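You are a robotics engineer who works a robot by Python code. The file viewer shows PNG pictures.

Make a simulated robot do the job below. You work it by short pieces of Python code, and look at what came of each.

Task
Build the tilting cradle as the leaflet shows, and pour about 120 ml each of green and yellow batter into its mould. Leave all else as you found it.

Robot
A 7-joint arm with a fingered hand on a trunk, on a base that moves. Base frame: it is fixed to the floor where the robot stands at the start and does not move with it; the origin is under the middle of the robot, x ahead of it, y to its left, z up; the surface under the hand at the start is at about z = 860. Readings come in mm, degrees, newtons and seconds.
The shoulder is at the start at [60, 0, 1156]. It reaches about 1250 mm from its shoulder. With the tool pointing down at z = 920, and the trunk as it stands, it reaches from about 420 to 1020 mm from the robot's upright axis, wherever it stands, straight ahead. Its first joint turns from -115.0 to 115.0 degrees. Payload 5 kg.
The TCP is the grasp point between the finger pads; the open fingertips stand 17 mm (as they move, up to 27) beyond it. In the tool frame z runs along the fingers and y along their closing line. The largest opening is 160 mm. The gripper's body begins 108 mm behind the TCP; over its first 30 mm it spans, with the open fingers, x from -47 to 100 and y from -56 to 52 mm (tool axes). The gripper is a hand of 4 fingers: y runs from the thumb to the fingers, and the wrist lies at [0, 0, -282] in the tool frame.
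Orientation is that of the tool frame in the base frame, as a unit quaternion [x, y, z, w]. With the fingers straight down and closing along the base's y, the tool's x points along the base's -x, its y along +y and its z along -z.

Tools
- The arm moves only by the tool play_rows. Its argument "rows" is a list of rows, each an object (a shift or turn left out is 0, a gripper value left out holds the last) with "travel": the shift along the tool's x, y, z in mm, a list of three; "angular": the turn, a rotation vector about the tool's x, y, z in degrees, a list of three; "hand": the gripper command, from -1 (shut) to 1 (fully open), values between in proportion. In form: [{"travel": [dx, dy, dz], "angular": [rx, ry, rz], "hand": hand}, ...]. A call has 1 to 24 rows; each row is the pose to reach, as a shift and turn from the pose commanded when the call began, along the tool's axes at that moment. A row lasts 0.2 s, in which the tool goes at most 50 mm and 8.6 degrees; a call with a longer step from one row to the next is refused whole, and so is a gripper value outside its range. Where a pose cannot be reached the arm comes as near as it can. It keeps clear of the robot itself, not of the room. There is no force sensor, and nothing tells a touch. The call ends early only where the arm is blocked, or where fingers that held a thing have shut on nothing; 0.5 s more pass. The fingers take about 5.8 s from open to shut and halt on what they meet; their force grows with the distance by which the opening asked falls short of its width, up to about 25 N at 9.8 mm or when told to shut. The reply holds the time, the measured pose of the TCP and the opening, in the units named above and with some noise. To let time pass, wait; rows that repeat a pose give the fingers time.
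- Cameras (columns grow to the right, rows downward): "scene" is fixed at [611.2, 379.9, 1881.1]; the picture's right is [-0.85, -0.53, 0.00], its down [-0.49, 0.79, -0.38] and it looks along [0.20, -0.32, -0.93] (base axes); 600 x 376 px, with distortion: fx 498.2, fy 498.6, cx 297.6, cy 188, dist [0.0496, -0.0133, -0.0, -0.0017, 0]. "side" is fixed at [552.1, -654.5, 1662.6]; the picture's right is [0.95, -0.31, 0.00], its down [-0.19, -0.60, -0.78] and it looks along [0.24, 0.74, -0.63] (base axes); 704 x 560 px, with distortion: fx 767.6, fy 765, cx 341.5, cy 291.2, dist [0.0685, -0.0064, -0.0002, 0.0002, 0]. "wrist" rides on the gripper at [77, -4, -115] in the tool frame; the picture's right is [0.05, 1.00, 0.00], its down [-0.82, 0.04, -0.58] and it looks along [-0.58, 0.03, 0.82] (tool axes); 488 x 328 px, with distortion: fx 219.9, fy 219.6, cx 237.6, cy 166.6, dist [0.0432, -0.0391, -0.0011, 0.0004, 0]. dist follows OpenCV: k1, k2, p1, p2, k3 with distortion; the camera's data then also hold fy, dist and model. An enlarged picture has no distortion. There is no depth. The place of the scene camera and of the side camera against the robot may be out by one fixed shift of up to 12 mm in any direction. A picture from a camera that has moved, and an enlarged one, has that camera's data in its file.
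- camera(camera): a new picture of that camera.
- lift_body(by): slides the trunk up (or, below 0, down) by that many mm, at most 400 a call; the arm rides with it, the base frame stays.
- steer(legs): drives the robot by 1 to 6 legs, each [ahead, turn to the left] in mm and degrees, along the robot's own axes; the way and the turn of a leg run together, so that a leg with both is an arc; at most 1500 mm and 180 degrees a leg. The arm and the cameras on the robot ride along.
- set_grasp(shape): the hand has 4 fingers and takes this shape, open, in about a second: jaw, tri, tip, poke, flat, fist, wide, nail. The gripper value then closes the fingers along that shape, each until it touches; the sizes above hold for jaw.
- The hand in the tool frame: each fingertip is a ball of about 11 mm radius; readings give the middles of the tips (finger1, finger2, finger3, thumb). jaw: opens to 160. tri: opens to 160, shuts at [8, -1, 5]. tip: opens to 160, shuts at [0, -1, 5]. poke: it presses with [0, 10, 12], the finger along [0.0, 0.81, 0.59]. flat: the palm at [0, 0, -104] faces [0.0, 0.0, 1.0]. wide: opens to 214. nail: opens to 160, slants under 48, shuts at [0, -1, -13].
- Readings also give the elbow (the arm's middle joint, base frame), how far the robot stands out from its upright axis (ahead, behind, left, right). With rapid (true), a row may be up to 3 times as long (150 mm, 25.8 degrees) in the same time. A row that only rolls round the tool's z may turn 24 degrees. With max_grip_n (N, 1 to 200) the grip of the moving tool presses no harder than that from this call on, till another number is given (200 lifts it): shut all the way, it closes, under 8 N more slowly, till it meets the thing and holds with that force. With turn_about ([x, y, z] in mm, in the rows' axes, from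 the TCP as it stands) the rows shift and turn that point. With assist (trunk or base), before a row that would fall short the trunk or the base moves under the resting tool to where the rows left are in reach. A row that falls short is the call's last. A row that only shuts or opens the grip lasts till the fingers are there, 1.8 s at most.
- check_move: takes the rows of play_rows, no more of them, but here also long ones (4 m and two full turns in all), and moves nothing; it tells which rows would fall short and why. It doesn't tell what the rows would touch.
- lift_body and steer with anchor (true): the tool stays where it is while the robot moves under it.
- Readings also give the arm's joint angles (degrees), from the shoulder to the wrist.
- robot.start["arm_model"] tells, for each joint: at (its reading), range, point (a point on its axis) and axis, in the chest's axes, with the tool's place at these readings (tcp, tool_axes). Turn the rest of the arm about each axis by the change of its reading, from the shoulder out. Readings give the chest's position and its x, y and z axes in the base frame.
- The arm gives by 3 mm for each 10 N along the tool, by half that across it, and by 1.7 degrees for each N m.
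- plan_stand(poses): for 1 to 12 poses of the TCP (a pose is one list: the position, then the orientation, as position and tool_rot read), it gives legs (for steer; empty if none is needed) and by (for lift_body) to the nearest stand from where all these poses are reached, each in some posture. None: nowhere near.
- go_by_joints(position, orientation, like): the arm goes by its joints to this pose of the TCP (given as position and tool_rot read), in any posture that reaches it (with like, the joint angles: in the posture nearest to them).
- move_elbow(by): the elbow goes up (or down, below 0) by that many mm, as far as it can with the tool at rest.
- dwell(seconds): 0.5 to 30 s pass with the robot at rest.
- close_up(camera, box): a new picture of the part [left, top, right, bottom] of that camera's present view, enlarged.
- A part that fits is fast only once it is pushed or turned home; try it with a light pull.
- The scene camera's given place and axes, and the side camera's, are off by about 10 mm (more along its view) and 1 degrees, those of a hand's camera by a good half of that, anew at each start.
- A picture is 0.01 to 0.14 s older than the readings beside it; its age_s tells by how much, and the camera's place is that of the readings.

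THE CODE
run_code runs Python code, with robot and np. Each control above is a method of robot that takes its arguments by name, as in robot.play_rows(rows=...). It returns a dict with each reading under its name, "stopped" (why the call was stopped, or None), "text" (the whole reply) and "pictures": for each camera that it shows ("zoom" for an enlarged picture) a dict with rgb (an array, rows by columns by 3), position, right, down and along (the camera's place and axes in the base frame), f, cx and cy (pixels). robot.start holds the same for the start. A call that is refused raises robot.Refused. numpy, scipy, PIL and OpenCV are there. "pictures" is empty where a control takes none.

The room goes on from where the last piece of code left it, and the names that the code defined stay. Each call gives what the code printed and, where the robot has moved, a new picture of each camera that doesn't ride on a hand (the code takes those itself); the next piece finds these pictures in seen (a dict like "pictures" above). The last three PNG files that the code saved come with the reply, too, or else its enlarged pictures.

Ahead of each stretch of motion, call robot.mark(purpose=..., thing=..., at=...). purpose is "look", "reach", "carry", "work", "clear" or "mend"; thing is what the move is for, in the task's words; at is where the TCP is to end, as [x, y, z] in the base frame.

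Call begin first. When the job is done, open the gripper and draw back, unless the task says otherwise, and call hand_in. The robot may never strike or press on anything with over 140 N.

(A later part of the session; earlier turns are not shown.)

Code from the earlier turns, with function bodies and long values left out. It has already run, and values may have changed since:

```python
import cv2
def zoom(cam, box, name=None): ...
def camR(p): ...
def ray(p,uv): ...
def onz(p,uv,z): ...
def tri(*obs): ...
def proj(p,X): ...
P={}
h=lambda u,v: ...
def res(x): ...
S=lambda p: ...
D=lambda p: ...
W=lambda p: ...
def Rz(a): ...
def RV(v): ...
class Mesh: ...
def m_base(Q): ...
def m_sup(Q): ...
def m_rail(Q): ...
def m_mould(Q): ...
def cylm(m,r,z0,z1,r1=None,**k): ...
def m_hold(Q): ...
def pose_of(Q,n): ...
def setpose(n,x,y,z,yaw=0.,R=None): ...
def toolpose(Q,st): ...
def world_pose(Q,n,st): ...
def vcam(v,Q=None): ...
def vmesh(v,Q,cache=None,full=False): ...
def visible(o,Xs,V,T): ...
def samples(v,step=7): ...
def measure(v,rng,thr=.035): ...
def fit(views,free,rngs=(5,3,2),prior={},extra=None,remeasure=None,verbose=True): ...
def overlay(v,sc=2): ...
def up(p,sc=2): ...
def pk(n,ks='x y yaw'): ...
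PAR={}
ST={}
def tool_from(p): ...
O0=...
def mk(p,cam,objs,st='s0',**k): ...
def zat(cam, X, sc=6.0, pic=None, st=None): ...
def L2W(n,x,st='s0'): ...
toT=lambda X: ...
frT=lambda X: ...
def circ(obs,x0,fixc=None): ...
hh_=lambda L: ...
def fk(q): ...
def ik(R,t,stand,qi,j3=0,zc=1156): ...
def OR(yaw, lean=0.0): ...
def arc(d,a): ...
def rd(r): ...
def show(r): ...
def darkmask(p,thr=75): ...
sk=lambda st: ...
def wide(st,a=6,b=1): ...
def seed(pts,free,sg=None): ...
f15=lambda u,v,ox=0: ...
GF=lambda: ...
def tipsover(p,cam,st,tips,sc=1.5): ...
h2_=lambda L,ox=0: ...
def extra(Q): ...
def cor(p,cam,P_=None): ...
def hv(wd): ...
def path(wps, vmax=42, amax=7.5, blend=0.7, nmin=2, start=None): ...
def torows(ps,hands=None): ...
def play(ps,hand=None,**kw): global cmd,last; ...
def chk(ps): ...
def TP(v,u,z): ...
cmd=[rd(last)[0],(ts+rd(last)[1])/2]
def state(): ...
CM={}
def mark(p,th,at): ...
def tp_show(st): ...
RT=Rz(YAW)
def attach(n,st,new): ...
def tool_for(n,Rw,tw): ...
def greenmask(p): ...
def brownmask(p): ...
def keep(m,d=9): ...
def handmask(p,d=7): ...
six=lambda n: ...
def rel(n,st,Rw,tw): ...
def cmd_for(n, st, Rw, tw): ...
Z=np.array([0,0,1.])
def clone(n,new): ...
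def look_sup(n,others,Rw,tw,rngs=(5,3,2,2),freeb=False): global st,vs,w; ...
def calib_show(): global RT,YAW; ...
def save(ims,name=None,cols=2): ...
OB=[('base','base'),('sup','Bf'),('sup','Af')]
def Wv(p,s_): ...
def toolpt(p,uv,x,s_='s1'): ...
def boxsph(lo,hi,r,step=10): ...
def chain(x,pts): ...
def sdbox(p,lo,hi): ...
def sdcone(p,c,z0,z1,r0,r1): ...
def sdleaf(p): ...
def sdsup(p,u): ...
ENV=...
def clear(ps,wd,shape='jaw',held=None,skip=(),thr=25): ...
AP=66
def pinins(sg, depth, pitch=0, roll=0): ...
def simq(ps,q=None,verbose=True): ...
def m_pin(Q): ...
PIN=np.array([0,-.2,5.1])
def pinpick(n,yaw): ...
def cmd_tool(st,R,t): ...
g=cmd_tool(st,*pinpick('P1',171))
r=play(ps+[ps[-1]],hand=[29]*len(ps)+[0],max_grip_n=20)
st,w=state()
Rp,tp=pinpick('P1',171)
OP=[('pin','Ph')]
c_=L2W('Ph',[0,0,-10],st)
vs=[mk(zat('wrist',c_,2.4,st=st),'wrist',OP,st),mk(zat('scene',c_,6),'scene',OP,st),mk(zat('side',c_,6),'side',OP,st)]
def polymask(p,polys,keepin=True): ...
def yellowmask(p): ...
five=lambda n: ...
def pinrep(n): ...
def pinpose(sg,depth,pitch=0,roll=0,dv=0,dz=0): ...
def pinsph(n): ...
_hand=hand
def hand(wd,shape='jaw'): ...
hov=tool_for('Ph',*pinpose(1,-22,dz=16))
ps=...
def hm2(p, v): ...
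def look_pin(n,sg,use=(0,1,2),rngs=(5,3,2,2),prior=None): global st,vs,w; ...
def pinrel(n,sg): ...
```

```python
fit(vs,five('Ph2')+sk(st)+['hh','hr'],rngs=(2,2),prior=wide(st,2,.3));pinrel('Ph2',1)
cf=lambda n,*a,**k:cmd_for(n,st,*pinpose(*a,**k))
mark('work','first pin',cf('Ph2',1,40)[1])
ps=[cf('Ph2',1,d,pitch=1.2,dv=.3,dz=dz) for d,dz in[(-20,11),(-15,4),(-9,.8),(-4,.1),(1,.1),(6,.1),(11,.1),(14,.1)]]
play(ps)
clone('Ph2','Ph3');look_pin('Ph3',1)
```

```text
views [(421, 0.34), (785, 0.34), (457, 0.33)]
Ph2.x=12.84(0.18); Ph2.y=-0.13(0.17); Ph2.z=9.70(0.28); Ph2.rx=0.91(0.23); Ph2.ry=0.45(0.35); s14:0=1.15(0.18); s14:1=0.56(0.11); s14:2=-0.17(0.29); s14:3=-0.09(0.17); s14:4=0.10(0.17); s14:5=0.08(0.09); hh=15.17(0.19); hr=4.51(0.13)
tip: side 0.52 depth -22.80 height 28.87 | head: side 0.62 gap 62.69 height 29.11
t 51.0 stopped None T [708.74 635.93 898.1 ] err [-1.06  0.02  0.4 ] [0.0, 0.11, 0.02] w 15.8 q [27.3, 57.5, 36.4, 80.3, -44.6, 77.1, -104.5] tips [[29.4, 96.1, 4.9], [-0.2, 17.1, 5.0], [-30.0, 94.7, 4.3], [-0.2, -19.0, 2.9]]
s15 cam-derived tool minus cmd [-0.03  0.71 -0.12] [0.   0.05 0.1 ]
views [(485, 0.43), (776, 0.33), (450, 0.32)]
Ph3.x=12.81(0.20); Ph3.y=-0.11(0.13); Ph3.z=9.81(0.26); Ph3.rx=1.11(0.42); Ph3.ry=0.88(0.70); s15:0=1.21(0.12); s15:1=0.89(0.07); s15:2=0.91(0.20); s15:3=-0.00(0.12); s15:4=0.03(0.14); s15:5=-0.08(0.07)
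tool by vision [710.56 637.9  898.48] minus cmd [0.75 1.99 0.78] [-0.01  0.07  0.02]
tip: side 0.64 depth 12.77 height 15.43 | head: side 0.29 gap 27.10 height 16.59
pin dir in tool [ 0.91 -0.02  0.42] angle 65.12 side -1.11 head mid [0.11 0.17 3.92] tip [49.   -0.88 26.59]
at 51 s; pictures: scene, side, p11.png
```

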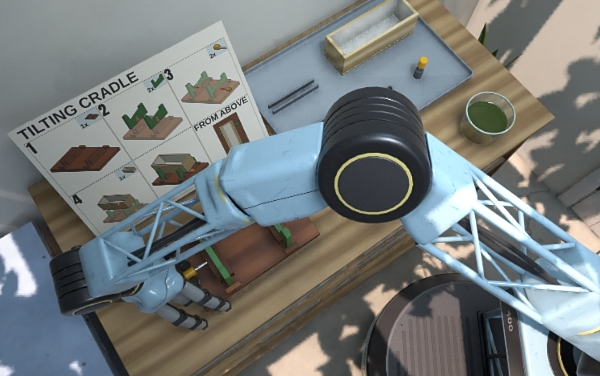

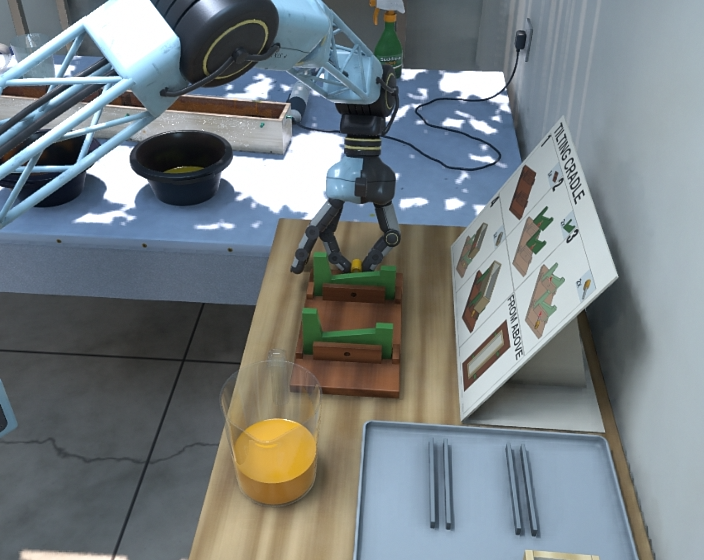

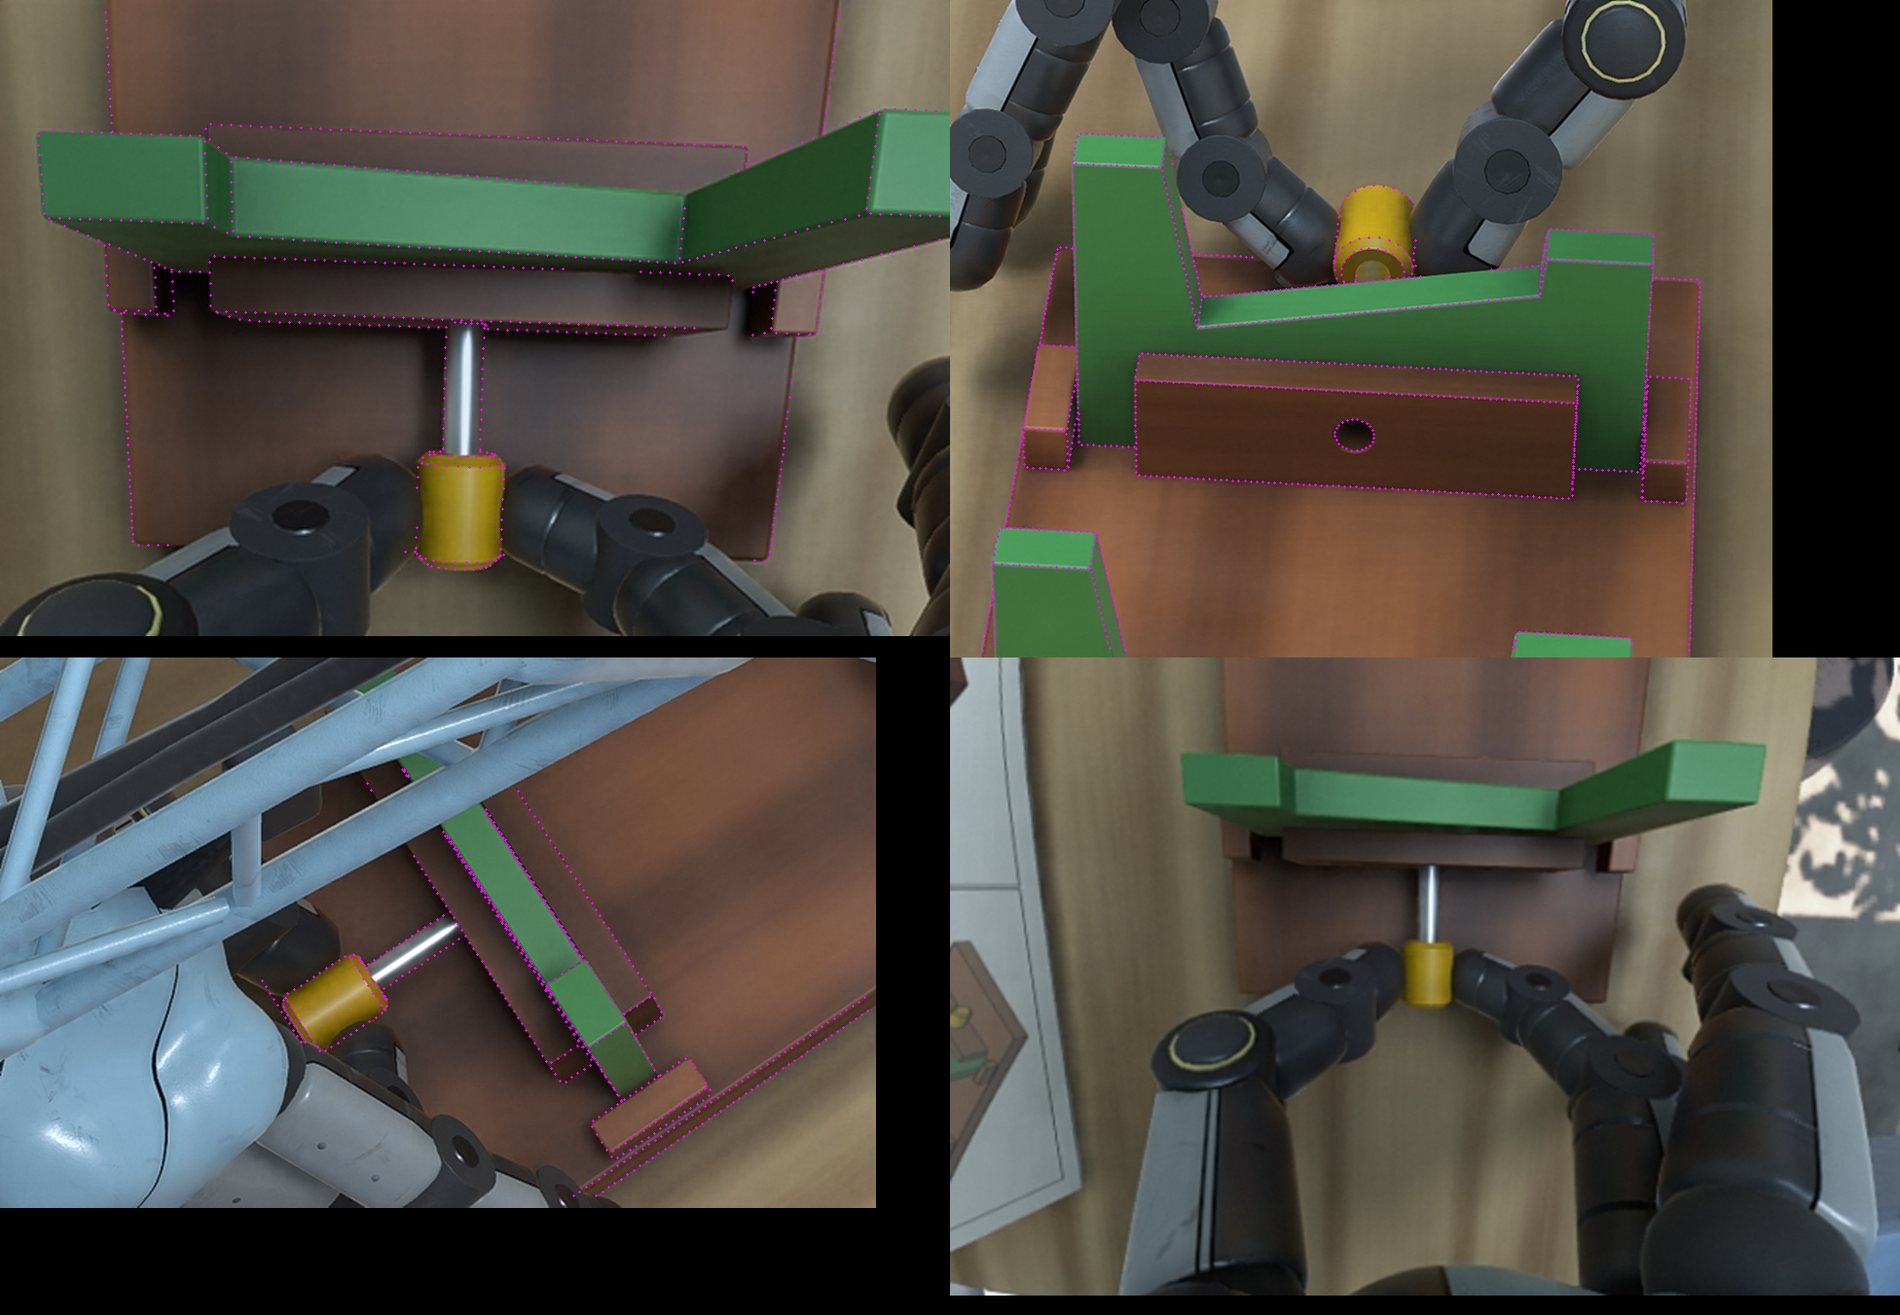

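```python
P['hh']=15.;P['hr']=4.7
ps=[cf('Ph2',1,d,pitch=p_,dv=.1,dz=.4) for d,p_ in[(16,.5),(22,.2),(28,0),(34,0),(38,0),(41.2,0)]]
play(ps)
clone('Ph2','Ph4');look_pin('Ph4',1)
def base_check(views):
    Pb=dict(P);fit(views,pk('base'),rngs=(4,3,2),verbose=False);print('plate moved',toT([P[k]-Pb[k] for k in pk('base','x y z')]),P['base.yaw']-Pb['base.yaw'])
base_check([dict(v,objs=OB) for v in vs[1:]])
```

```text
t 52.7 stopped None T [706.58 609.45 897.  ] err [-3.07  1.9   1.39] [0.33, -0.27, 0.14] w 15.9 q [28.8, 55.7, 35.7, 84.1, -45.0, 75.5, -103.9] tips [[29.4, 96.1, 4.9], [-0.1, 16.5, 6.3], [-30.0, 94.7, 4.3], [-0.2, -19.0, 2.9]]
s16 cam-derived tool minus cmd [0.38 2.64 1.2 ] [ 0.46 -0.37  0.25]
views [(360, 0.45), (843, 0.38), (457, 0.37)]
Ph4.x=12.55(0.19); Ph4.y=0.09(0.16); Ph4.z=10.26(0.27); Ph4.rx=1.39(0.27); Ph4.ry=2.91(0.36); s16:0=0.38(0.12); s16:1=1.34(0.09); s16:2=1.10(0.23); s16:3=-0.05(0.13); s16:4=0.25(0.14); s16:5=-0.07(0.08)
tool by vision [709.87 611.57 897.91] minus cmd [0.22 4.02 2.3 ] [ 0.32 -0.17  0.18]
tip: side -0.14 depth 39.08 height 13.80 | head: side -0.60 gap 0.77 height 15.74
pin dir in tool [ 0.89 -0.02  0.45] angle 63.09 side -1.39 head mid [0.07 0.43 3.92] tip [48.11 -0.88 28.31]
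plate moved [ 0.03 -0.12  0.  ] 0.02162495505420381
at 53 s; pictures: scene, side, p12.png
```

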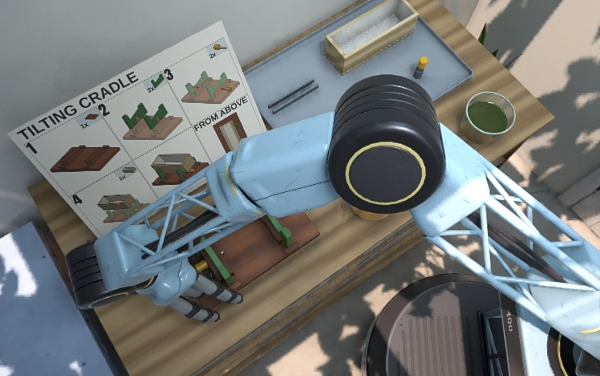

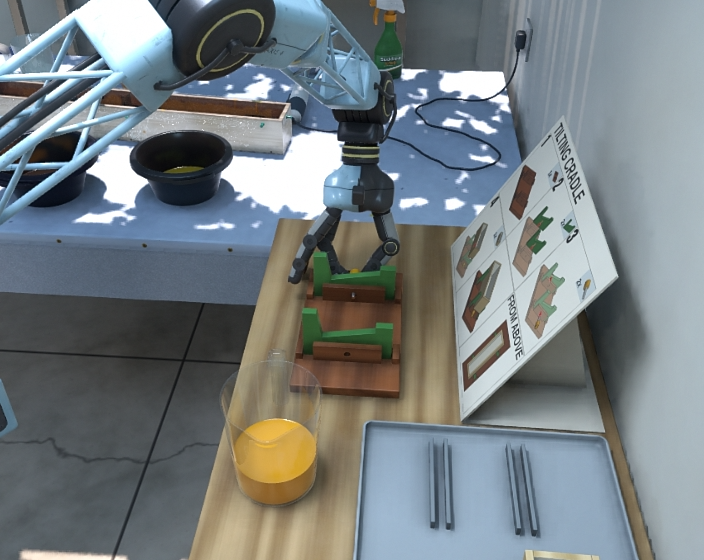

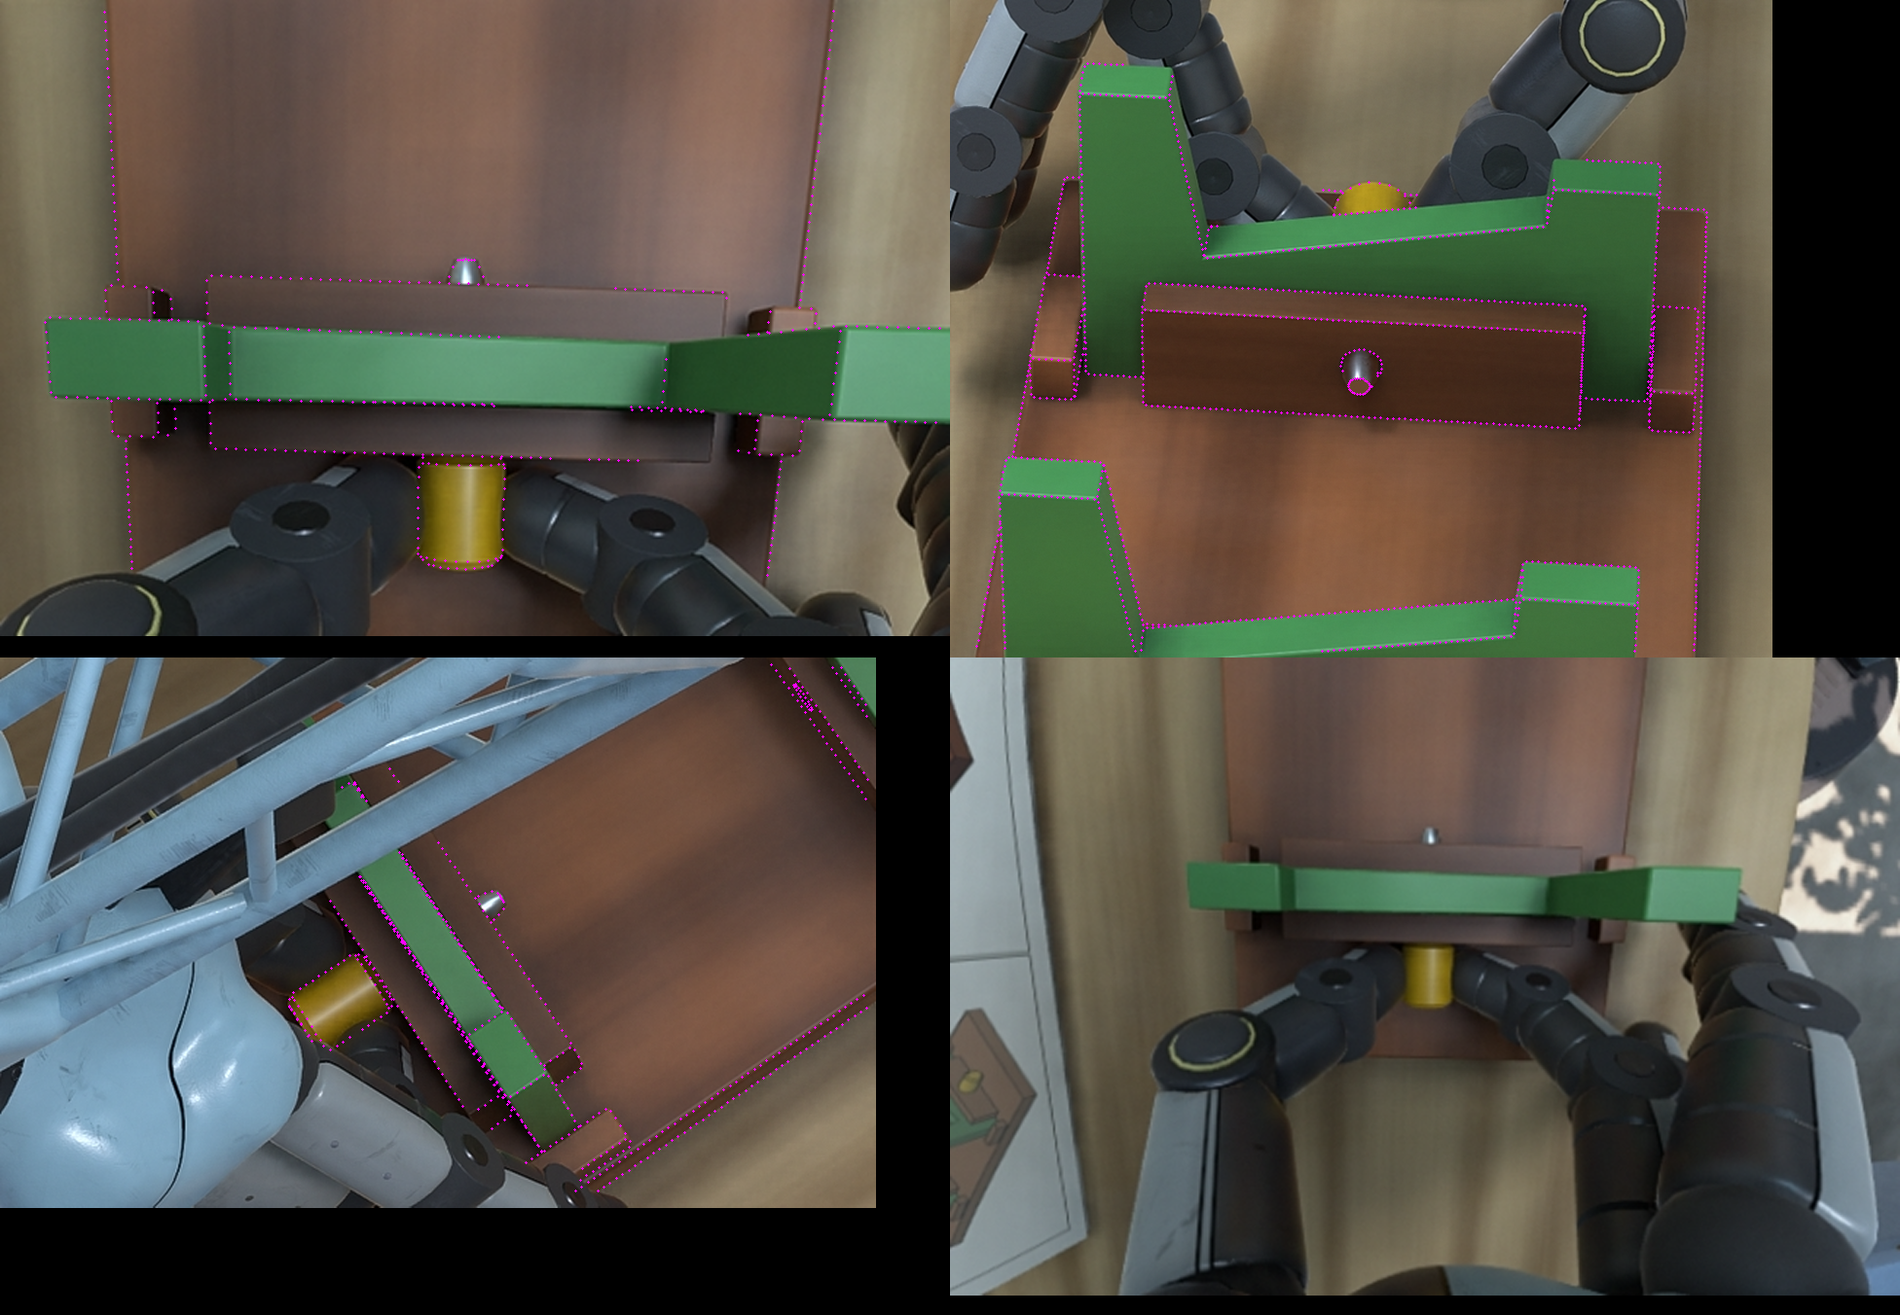

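```python
c0=tuple(cmd)
play([(c0[0],c0[1]+frT([.3,-1,.4])),(c0[0],c0[1]+frT([.3,-1.8,.6]))])
def look_pin2(n0,n,sg,use=(0,1,2)):
    global st,w,vs
    clone(n0,n);st,w=state();ob=OB+[('pin',n)];c_=L2W(n,[0,0,-20],st)
    vs=[mk(zoom('wrist',[130,10,370,200]),'wrist',ob,st),mk(zat('side',c_,6),'side',ob,st),mk(zat('scene',c_,5),'scene',ob,st)]
    for v in vs: v['mask']=hm2(v['p'],v)
    base_check([dict(v,objs=OB) for v in vs[1:]])
    pr=wide(st,2,.3);pr.update({k:(P[k],1.5) for k in five(n)})
    fit([vs[i] for i in use],five(n)+sk(st),rngs=(5,3,2,2),prior=pr,verbose=False);tp_show(st);pinrel(n,sg);pinrep(n)
    save([overlay(vs[0],1.4),overlay(vs[1],.85),up(vs[2]['p'],1.2)],cols=3)
look_pin2('Ph4','Ph5',1)
c1=tuple(cmd)
play([(c0[0],c0[1]+frT([.3,1.5,1.3])),(c0[0],c0[1]+frT([.3,3.5,1.4]))])
look_pin2('Ph5','Ph6',1)
```

```text
t 53.1 stopped None T [706.66 609.27 897.  ] err [-3.29  3.52  0.79] [0.33, -0.27, 0.14] w 15.9 q [28.9, 55.7, 35.7, 84.1, -45.0, 75.5, -103.9] tips [[29.4, 96.1, 4.9], [-0.1, 16.5, 6.3], [-30.0, 94.7, 4.3], [-0.2, -19.0, 2.9]]
s17 cam-derived tool minus cmd [0.19 4.19 0.5 ] [ 0.47 -0.37  0.24]
plate moved [ 0. -0.  0.] -0.0020639314788049035
tool by vision [709.94 611.06 897.95] minus cmd [-0.01  5.31  1.74] [ 0.33 -0.16  0.19]
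tip: side -0.18 depth 39.31 height 13.66 | head: side -0.62 gap 0.53 height 15.67
pin dir in tool [ 0.89 -0.02  0.45] angle 63.0 side -1.37 head mid [-0.11  0.52  3.94] tip [47.89 -0.77 28.4 ]
t 54.0 stopped None T [706.82 609.66 897.  ] err [-3.13 -1.39 -0.01] [-0.02, -0.23, -0.12] w 15.9 q [28.6, 56.0, 35.6, 83.6, -44.9, 76.1, -103.9] tips [[29.4, 96.1, 4.9], [-0.1, 16.5, 6.3], [-30.0, 94.7, 4.3], [-0.3, -18.1, 2.8]]
s18 cam-derived tool minus cmd [-2.19 -0.62  0.36] [ 0.07 -0.07 -0.08]
plate moved [-0.04  0.08  0.  ] 0.012388969222641322
tool by vision [710.08 611.52 898.  ] minus cmd [0.13 0.47 0.99] [ 0.01  0.04 -0.08]
tip: side -0.30 depth 39.16 height 13.74 | head: side -0.56 gap 0.69 height 15.76
pin dir in tool [ 0.89 -0.02  0.46] angle 62.65 side -1.41 head mid [0.1  0.58 3.99] tip [47.96 -0.75 28.75]
at 54 s; pictures: scene, side, p13.png, p14.png
```

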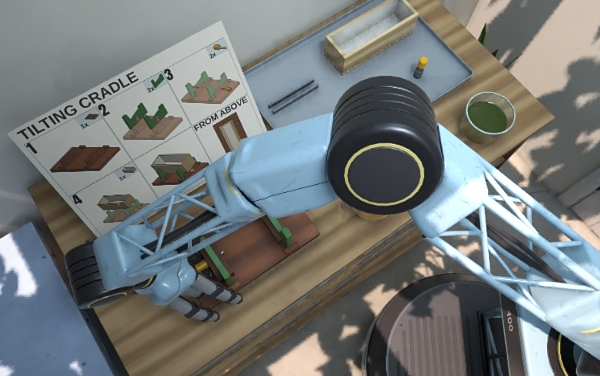

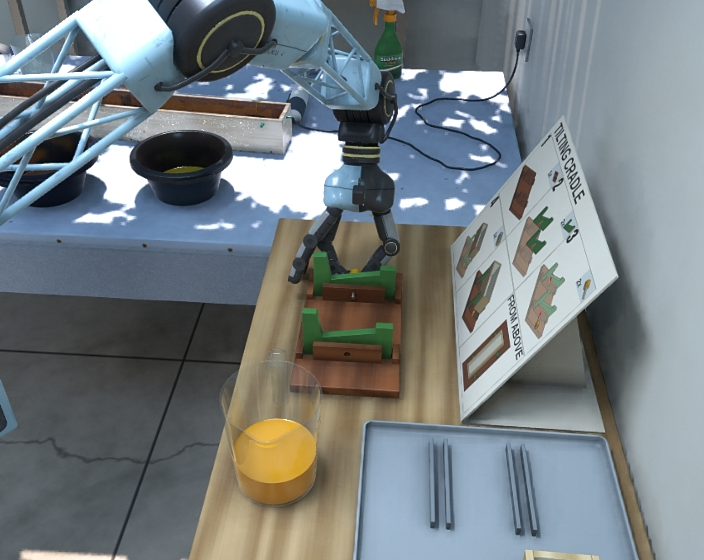

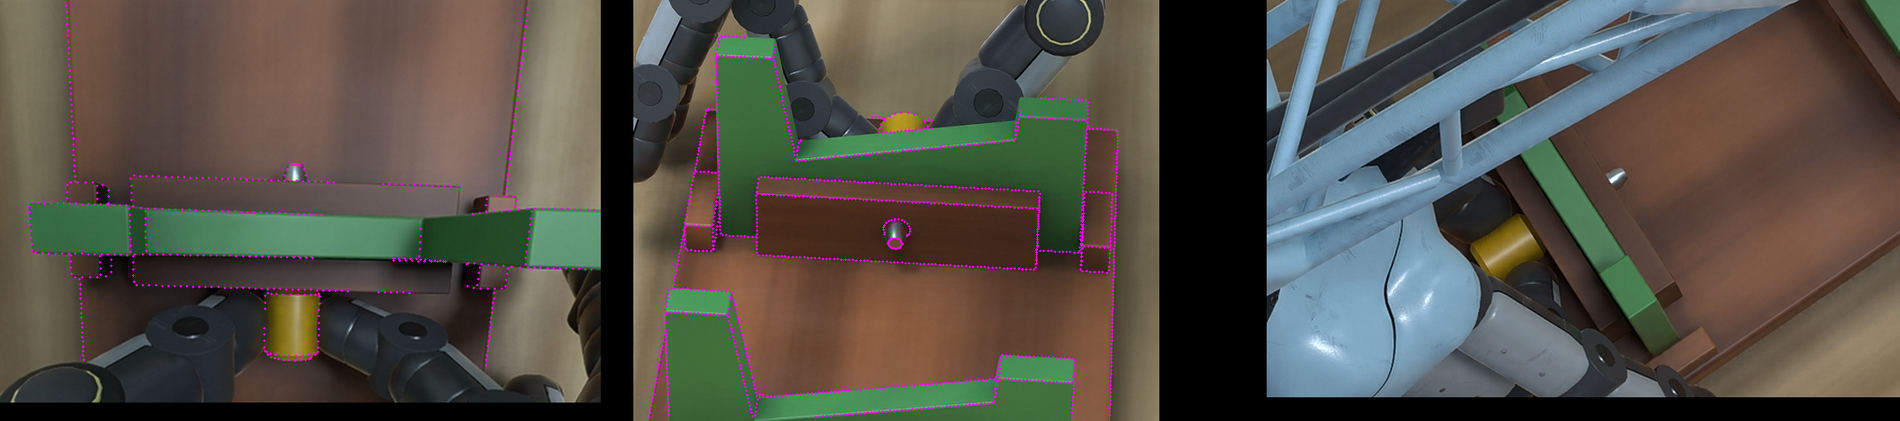

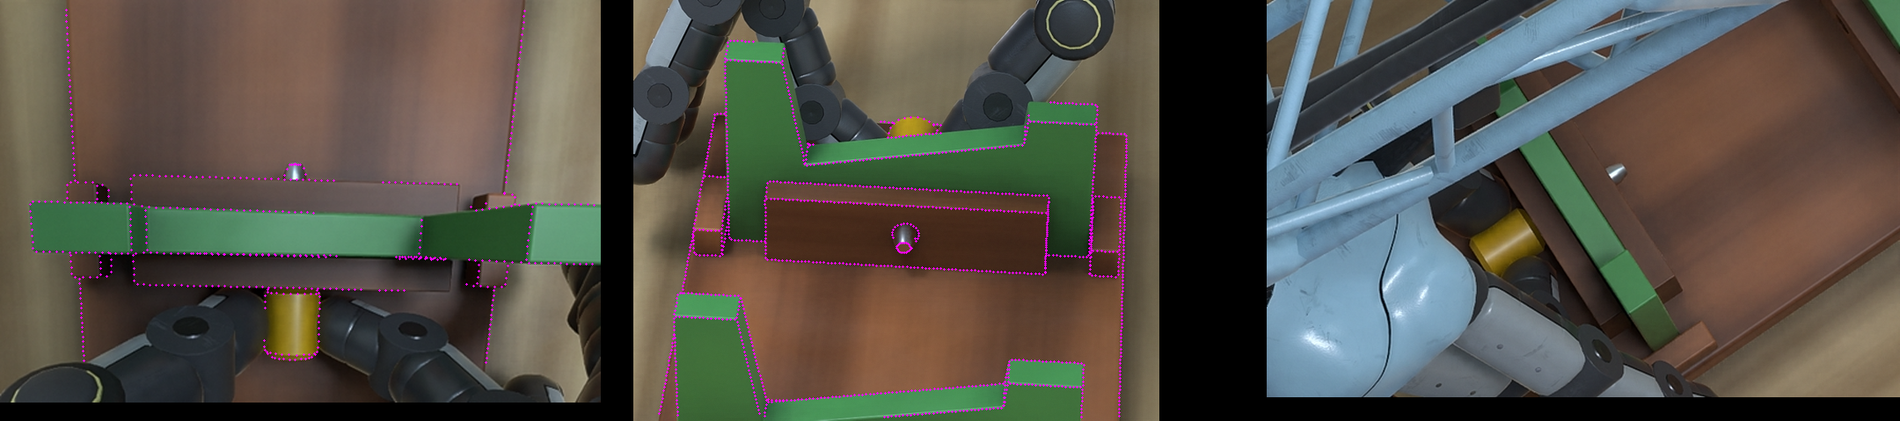

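```python
pv=L2W('Ph6',[0,0,-15],st);dq=RV(frT([-2,0,0]))
def about(c,dq,pv,sh): return dq@c[0],pv+dq@(c[1]-pv)+frT(sh)
a1=about(c0,dq,pv,[.6,.8,.3]);a2=about(c0,dq,pv,[.6,-.5,.3]);a3=about(c0,dq,pv,[.6,2,1.3])
play([a1,a2,a3,a3],hand=[None,None,None,30])
look_pin2('Ph6','Ph7',1)
```

```text
t 56.7 stopped None T [708.94 610.55 897.2 ] err [-1.31  0.92  1.23] [0.22, -0.31, -0.1] w 27.5 q [27.5, 56.6, 34.9, 82.4, -45.0, 77.9, -103.9] tips [[29.9, 121.3, -12.8], [-0.2, 22.3, 5.8], [-30.4, 116.1, -6.7], [0.5, -25.2, 3.5]]
s19 cam-derived tool minus cmd [-0.44  1.2   1.12] [ 0.24 -0.26 -0.14]
plate moved [ 0.05 -0.06  0.  ] -0.020753325838676062
tool by vision [710.46 611.43 897.6 ] minus cmd [0.21 1.8  1.63] [ 0.09 -0.12 -0.12]
tip: side -0.81 depth 39.01 height 15.66 | head: side 0.16 gap 0.85 height 14.35
pin dir in tool [0.91 0.01 0.41] angle 65.53 side 0.34 head mid [-1.21 -0.26  5.85] tip [47.84  0.06 28.18]
at 57 s; pictures: scene, side, p15.png
```

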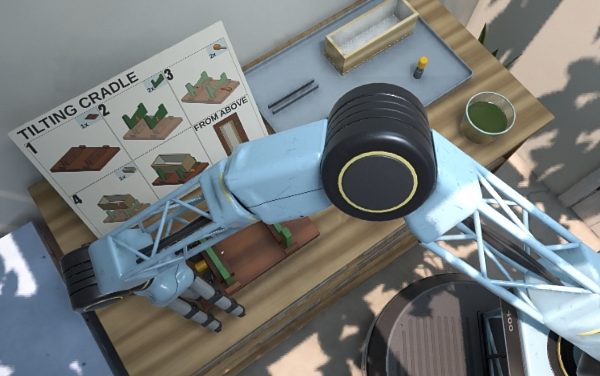

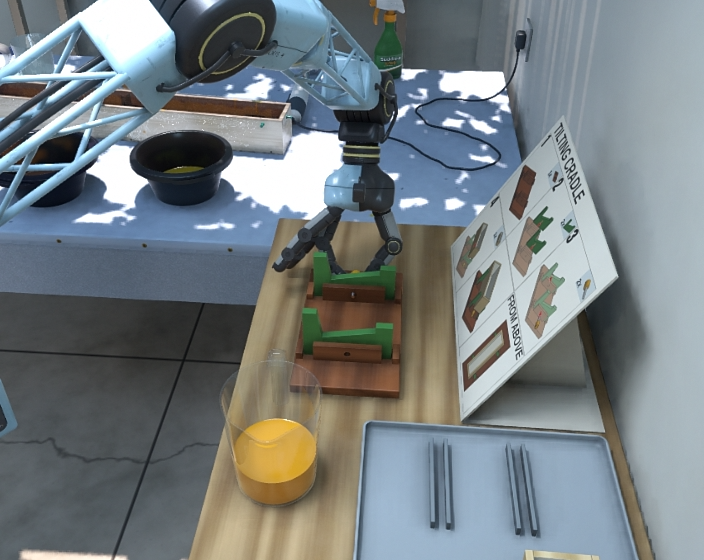

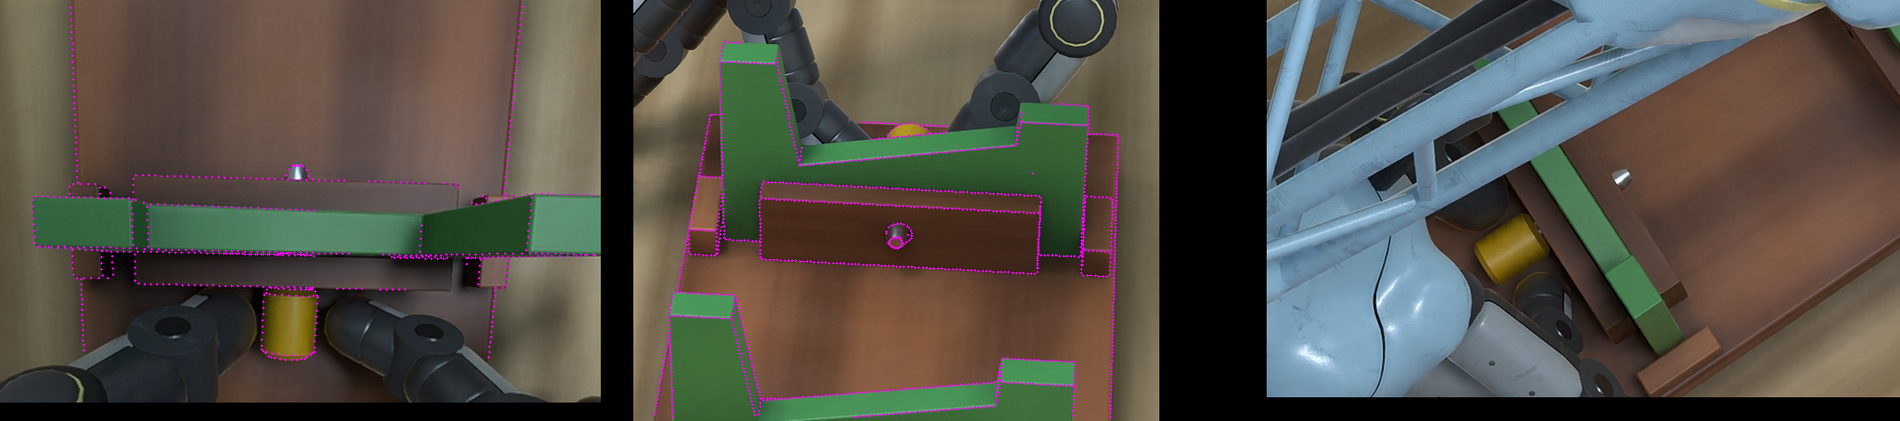

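```python
R_,t_=world_pose(P,'Ph7',st);Rb,tb=pose_of(P,'base');PAR['Pf']='base';setpose('Pf',*(Rb.T@(t_-tb)),0.,Rb.T@R_)
PIN=np.array([-.7,-.2,6.7])
g=pinpick('P2',151);off=frT([1.4,0,.2]);pre=(g[0],g[1]+off+frT([-5,3,28]))
ps=path([(cmd[0],cmd[1]+frT([0,35,95])),(OR(245,5),TP(735,590,1040)),(OR(186,-25),TP(800,200,1070)),(OR(170,-55),TP(815,20,1055)),(g[0],g[1]+frT([0,5,95])),pre],vmax=45,amax=8)
clear(ps,[28,30,35,40],'tip');simq(ps);chk(ps)
```

```text
26 clearance [('thumb-supF', 4.2, 0), ('f2-supF', 6.1, 0), ('thumb-plate', 14.4, 0), ('f2-plate', 14.5, 0), ('thumb-P2', 17.3, 25), ('f2-P2', 17.9, 25), ('f1-supF', 22.0, 0)]
[[  27   55   36   79  -43   83 -106    0]
 [  29   50   38   79  -39   83 -104    0]
 [  37   44   40   85  -34   73  -98    0]
 [  45   37   40   94  -29   61  -92    0]
 [  54   30   38  105  -27   50  -87    0]
 [  61   23   35  113  -24   39  -82    0]
 [  68   18   32  119  -22   29  -79    0]
 [  74   15   28  124  -19   20  -77    0]
 [  64   12    8  131  -23    2  -71    0]
 [  57   15   -8  137  -10  -21  -82    0]
 [  55   22  -13  139    3  -40  -86    0]
 [  53   32  -14  139   15  -54  -85    0]
 [  54   39  -13  138   15  -60  -83    0]] max step [10.  5. 15.  5.  9. 12.  8.]
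24 every row is in reach
fingertips at the last pose, as now bent (base frame): [[807.0, -265.0, 927.0], [749.0, -349.0, 946.0], [821.0, -292.0, 979.0], [709.0, -377.0, 948.0]]
at 57 s; pictures: scene, side
```

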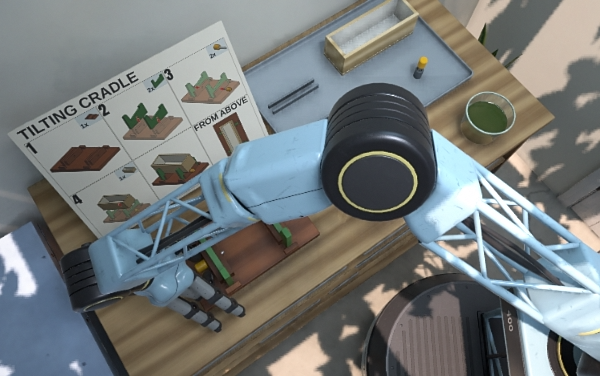

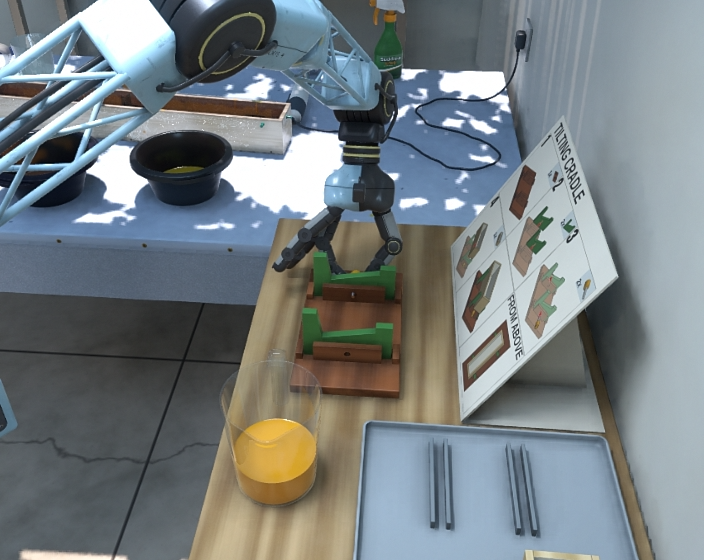

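```python
p1=(cmd[0],cmd[1]+frT([0,22,55]));mark('clear','first pin',p1[1]);play(path([p1],vmax=40),hand=40)
ps=path([(OR(262,17),TP(715,630,1020)),(OR(186,-25),TP(800,200,1070)),(OR(172,-52),TP(815,20,1055)),(g[0],g[1]+frT([0,5,95])),pre],vmax=46,amax=8)
clear(ps,40,'tip');mark('reach','second pin',g[1]);play(ps)
st,w=state()
OP=[O0[5],O0[7],O0[8],O0[9]]
v=mk(zoom('wrist',[165,35,385,145]),'wrist',OP,st);v['mask']=np.zeros((327,488),bool);v['mask'][280:]=True
im=overlay(v,2);fit([v],sk(st),rngs=(5,3,2,2),prior=wide(st,2,.15));tp_show(st)
save([im,overlay(v,2)])
OB=OB+[('pin','Pf')]
v2=[mk(zat('side',L2W('base',[0,70,20]),6),'side',OB,st),mk(zat('scene',L2W('base',[0,80,20]),6),'scene',OB,st)]
save([up(v2[0]['p'],1.2),up(v2[1]['p'],1.7)])
```

```text
t 57.8 stopped None T [709.18 631.78 950.9 ] err [-1.07  0.15 -0.07] [0.36, -0.1, -0.05] w 41.1 q [26.8, 54.6, 36.9, 78.8, -43.4, 83.2, -105.4] tips [[30.4, 125.0, -14.9], [0.3, 30.9, 6.2], [-30.0, 124.8, -16.1], [0.0, -32.5, 3.5]]
23 clearance [('thumb-P2', 17.3, 22), ('f2-P2', 17.9, 22)]
t 63.5 stopped None T [810.03 -53.28 949.4 ] err [-0.93 -1.22  0.01] [0.02, -0.13, -0.18] w 41.0 q [50.1, 39.8, -17.3, 138.4, 14.6, -59.9, -79.1] tips [[30.4, 125.0, -14.9], [0.3, 30.9, 6.2], [-29.5, 123.9, -14.1], [0.0, -32.5, 3.5]]
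s20 cam-derived tool minus cmd [-0.31  0.05  0.93] [-0.    0.07 -0.1 ]
views [(237, 0.11)]
s20:0=-1.80(0.23); s20:1=0.60(0.23); s20:2=-0.85(0.08); s20:3=-0.04(0.10); s20:4=-0.01(0.07); s20:5=-0.05(0.11)
tool by vision [808.76 -52.16 949.47] minus cmd [-2.2  -0.09  0.08] [-0.03  0.05 -0.15]
at 64 s; pictures: scene, side, p16.png, p17.png
```

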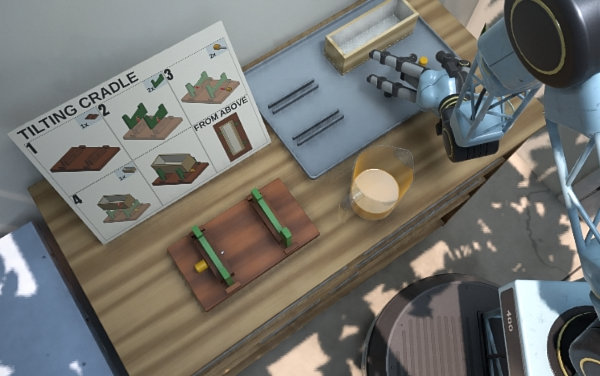

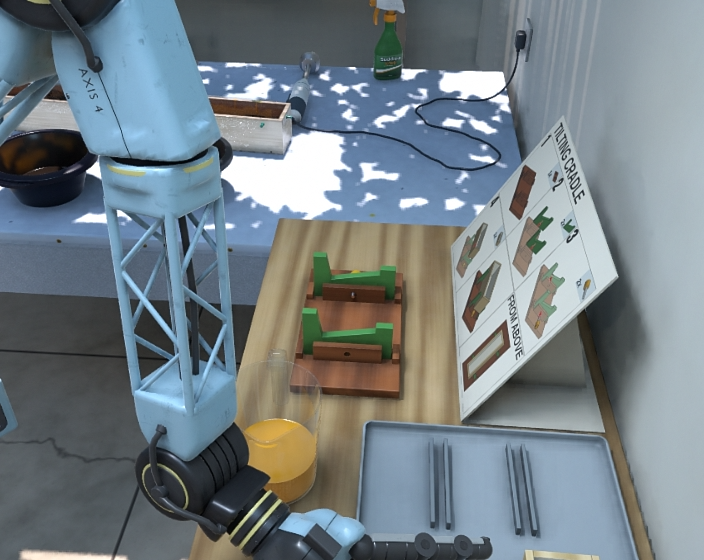

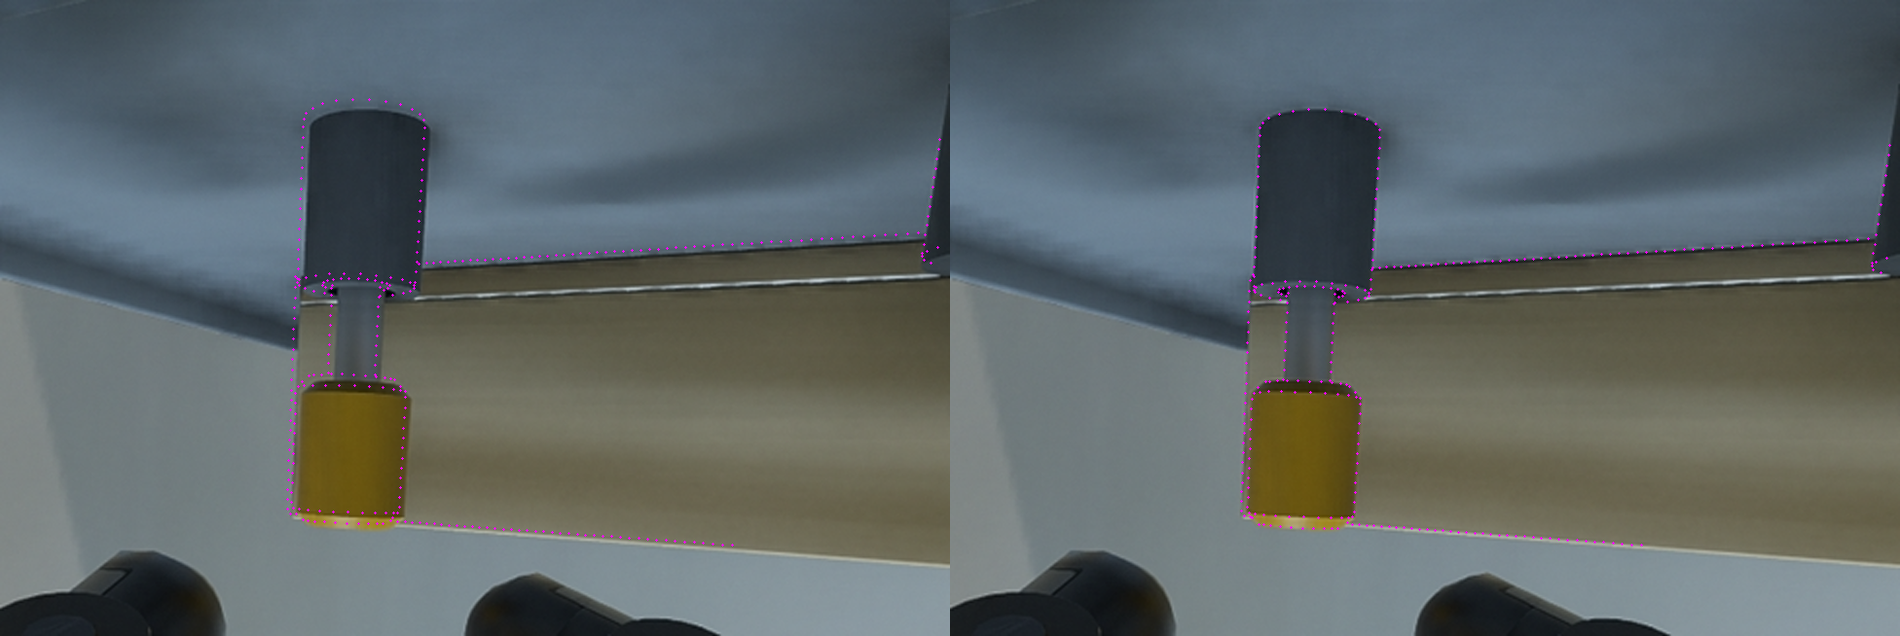

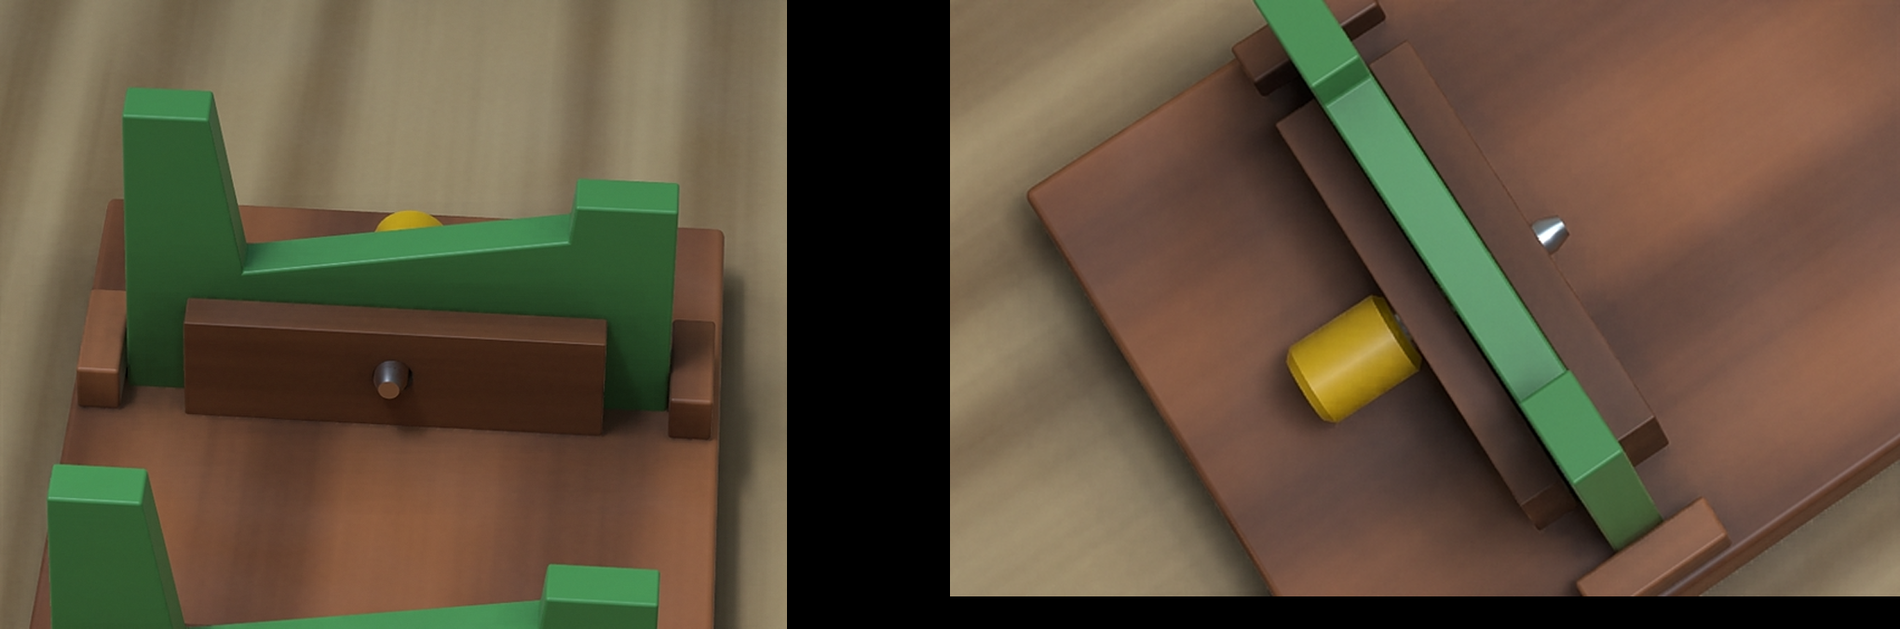

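```python
PIN=np.array([-.3,-.2,6.5])
g=cmd_tool(st,*pinpick('P2',151));g=(g[0],g[1]-frT([.3,0,0]))
ps=path([g],vmax=16)
r=play(ps+[ps[-1]],hand=[29]*len(ps)+[0],max_grip_n=20)
assert 13<r['gripper_width']<20
mark('carry','second pin',pinins(-1,40)[1])
play(path([(cmd[0],cmd[1]+Z*55)],vmax=25))
st,w=state()
Rp,tp=pinpick('P2',151);PAR['Qh']='tool';setpose('Qh',*(Rp.T@(L2W('P2',[0,0,0])-tp)-[0,0,1]),0.,Rp.T@RT@Rz(151))
OP=[('pin','Qh')];c_=L2W('Qh',[0,0,-10],st)
vs=[mk(zat('wrist',c_,2.4,st=st),'wrist',OP,st),mk(zat('scene',c_,6),'scene',OP,st)]
vs[1]['mask']=keep(yellowmask(vs[1]['p']),7)
for k in range(3): P[f'{st}:{k}']=(cmd[1]+frT([-2,0,0])-ST[st][1])[k]
fit(vs,five('Qh')+sk(st)[:3],rngs=(5,4,3,2,2),prior={k:(P[k],.6) for k in sk(st)[:3]});pinrep('Qh')
save([overlay(vs[0],2),overlay(vs[1],1.5)])
```

```text
t 66.2 stopped None T [815.8  -55.43 920.4 ] err [-0.96 -0.28 -0.99] [0.0, 0.11, -0.39] w 14.6 q [50.5, 44.1, -17.0, 136.6, 14.5, -61.9, -77.7] tips [[29.6, 110.1, -3.1], [0.4, 17.6, 5.9], [-30.7, 107.5, -2.4], [0.6, -19.0, 2.8]]
t 67.5 stopped None T [813.6  -55.59 976.5 ] err [-3.17 -0.44  0.11] [-0.0, 0.02, -0.36] w 14.6 q [49.7, 36.1, -18.2, 138.3, 14.2, -56.2, -80.6] tips [[29.9, 95.6, 3.9], [0.4, 17.6, 5.9], [-30.2, 95.5, 3.8], [0.6, -19.0, 2.8]]
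s21 cam-derived tool minus cmd [-0.32 -0.19 -0.14] [ 0.08  0.19 -0.22]
views [(109, 0.17), (63, 0.23)]
Qh.x=12.13(0.23); Qh.y=-0.05(0.12); Qh.z=10.25(0.39); Qh.rx=0.04(0.30); Qh.ry=-0.39(0.71); s21:0=-1.39(0.35); s21:1=0.80(0.46); s21:2=0.20(0.52)
pin dir in tool [ 0.92 -0.    0.4 ] angle 66.39 side -0.04 head mid [-0.7  -0.05  4.64] tip [48.68 -0.08 26.23]
at 67 s; pictures: scene, side, p18.png
```

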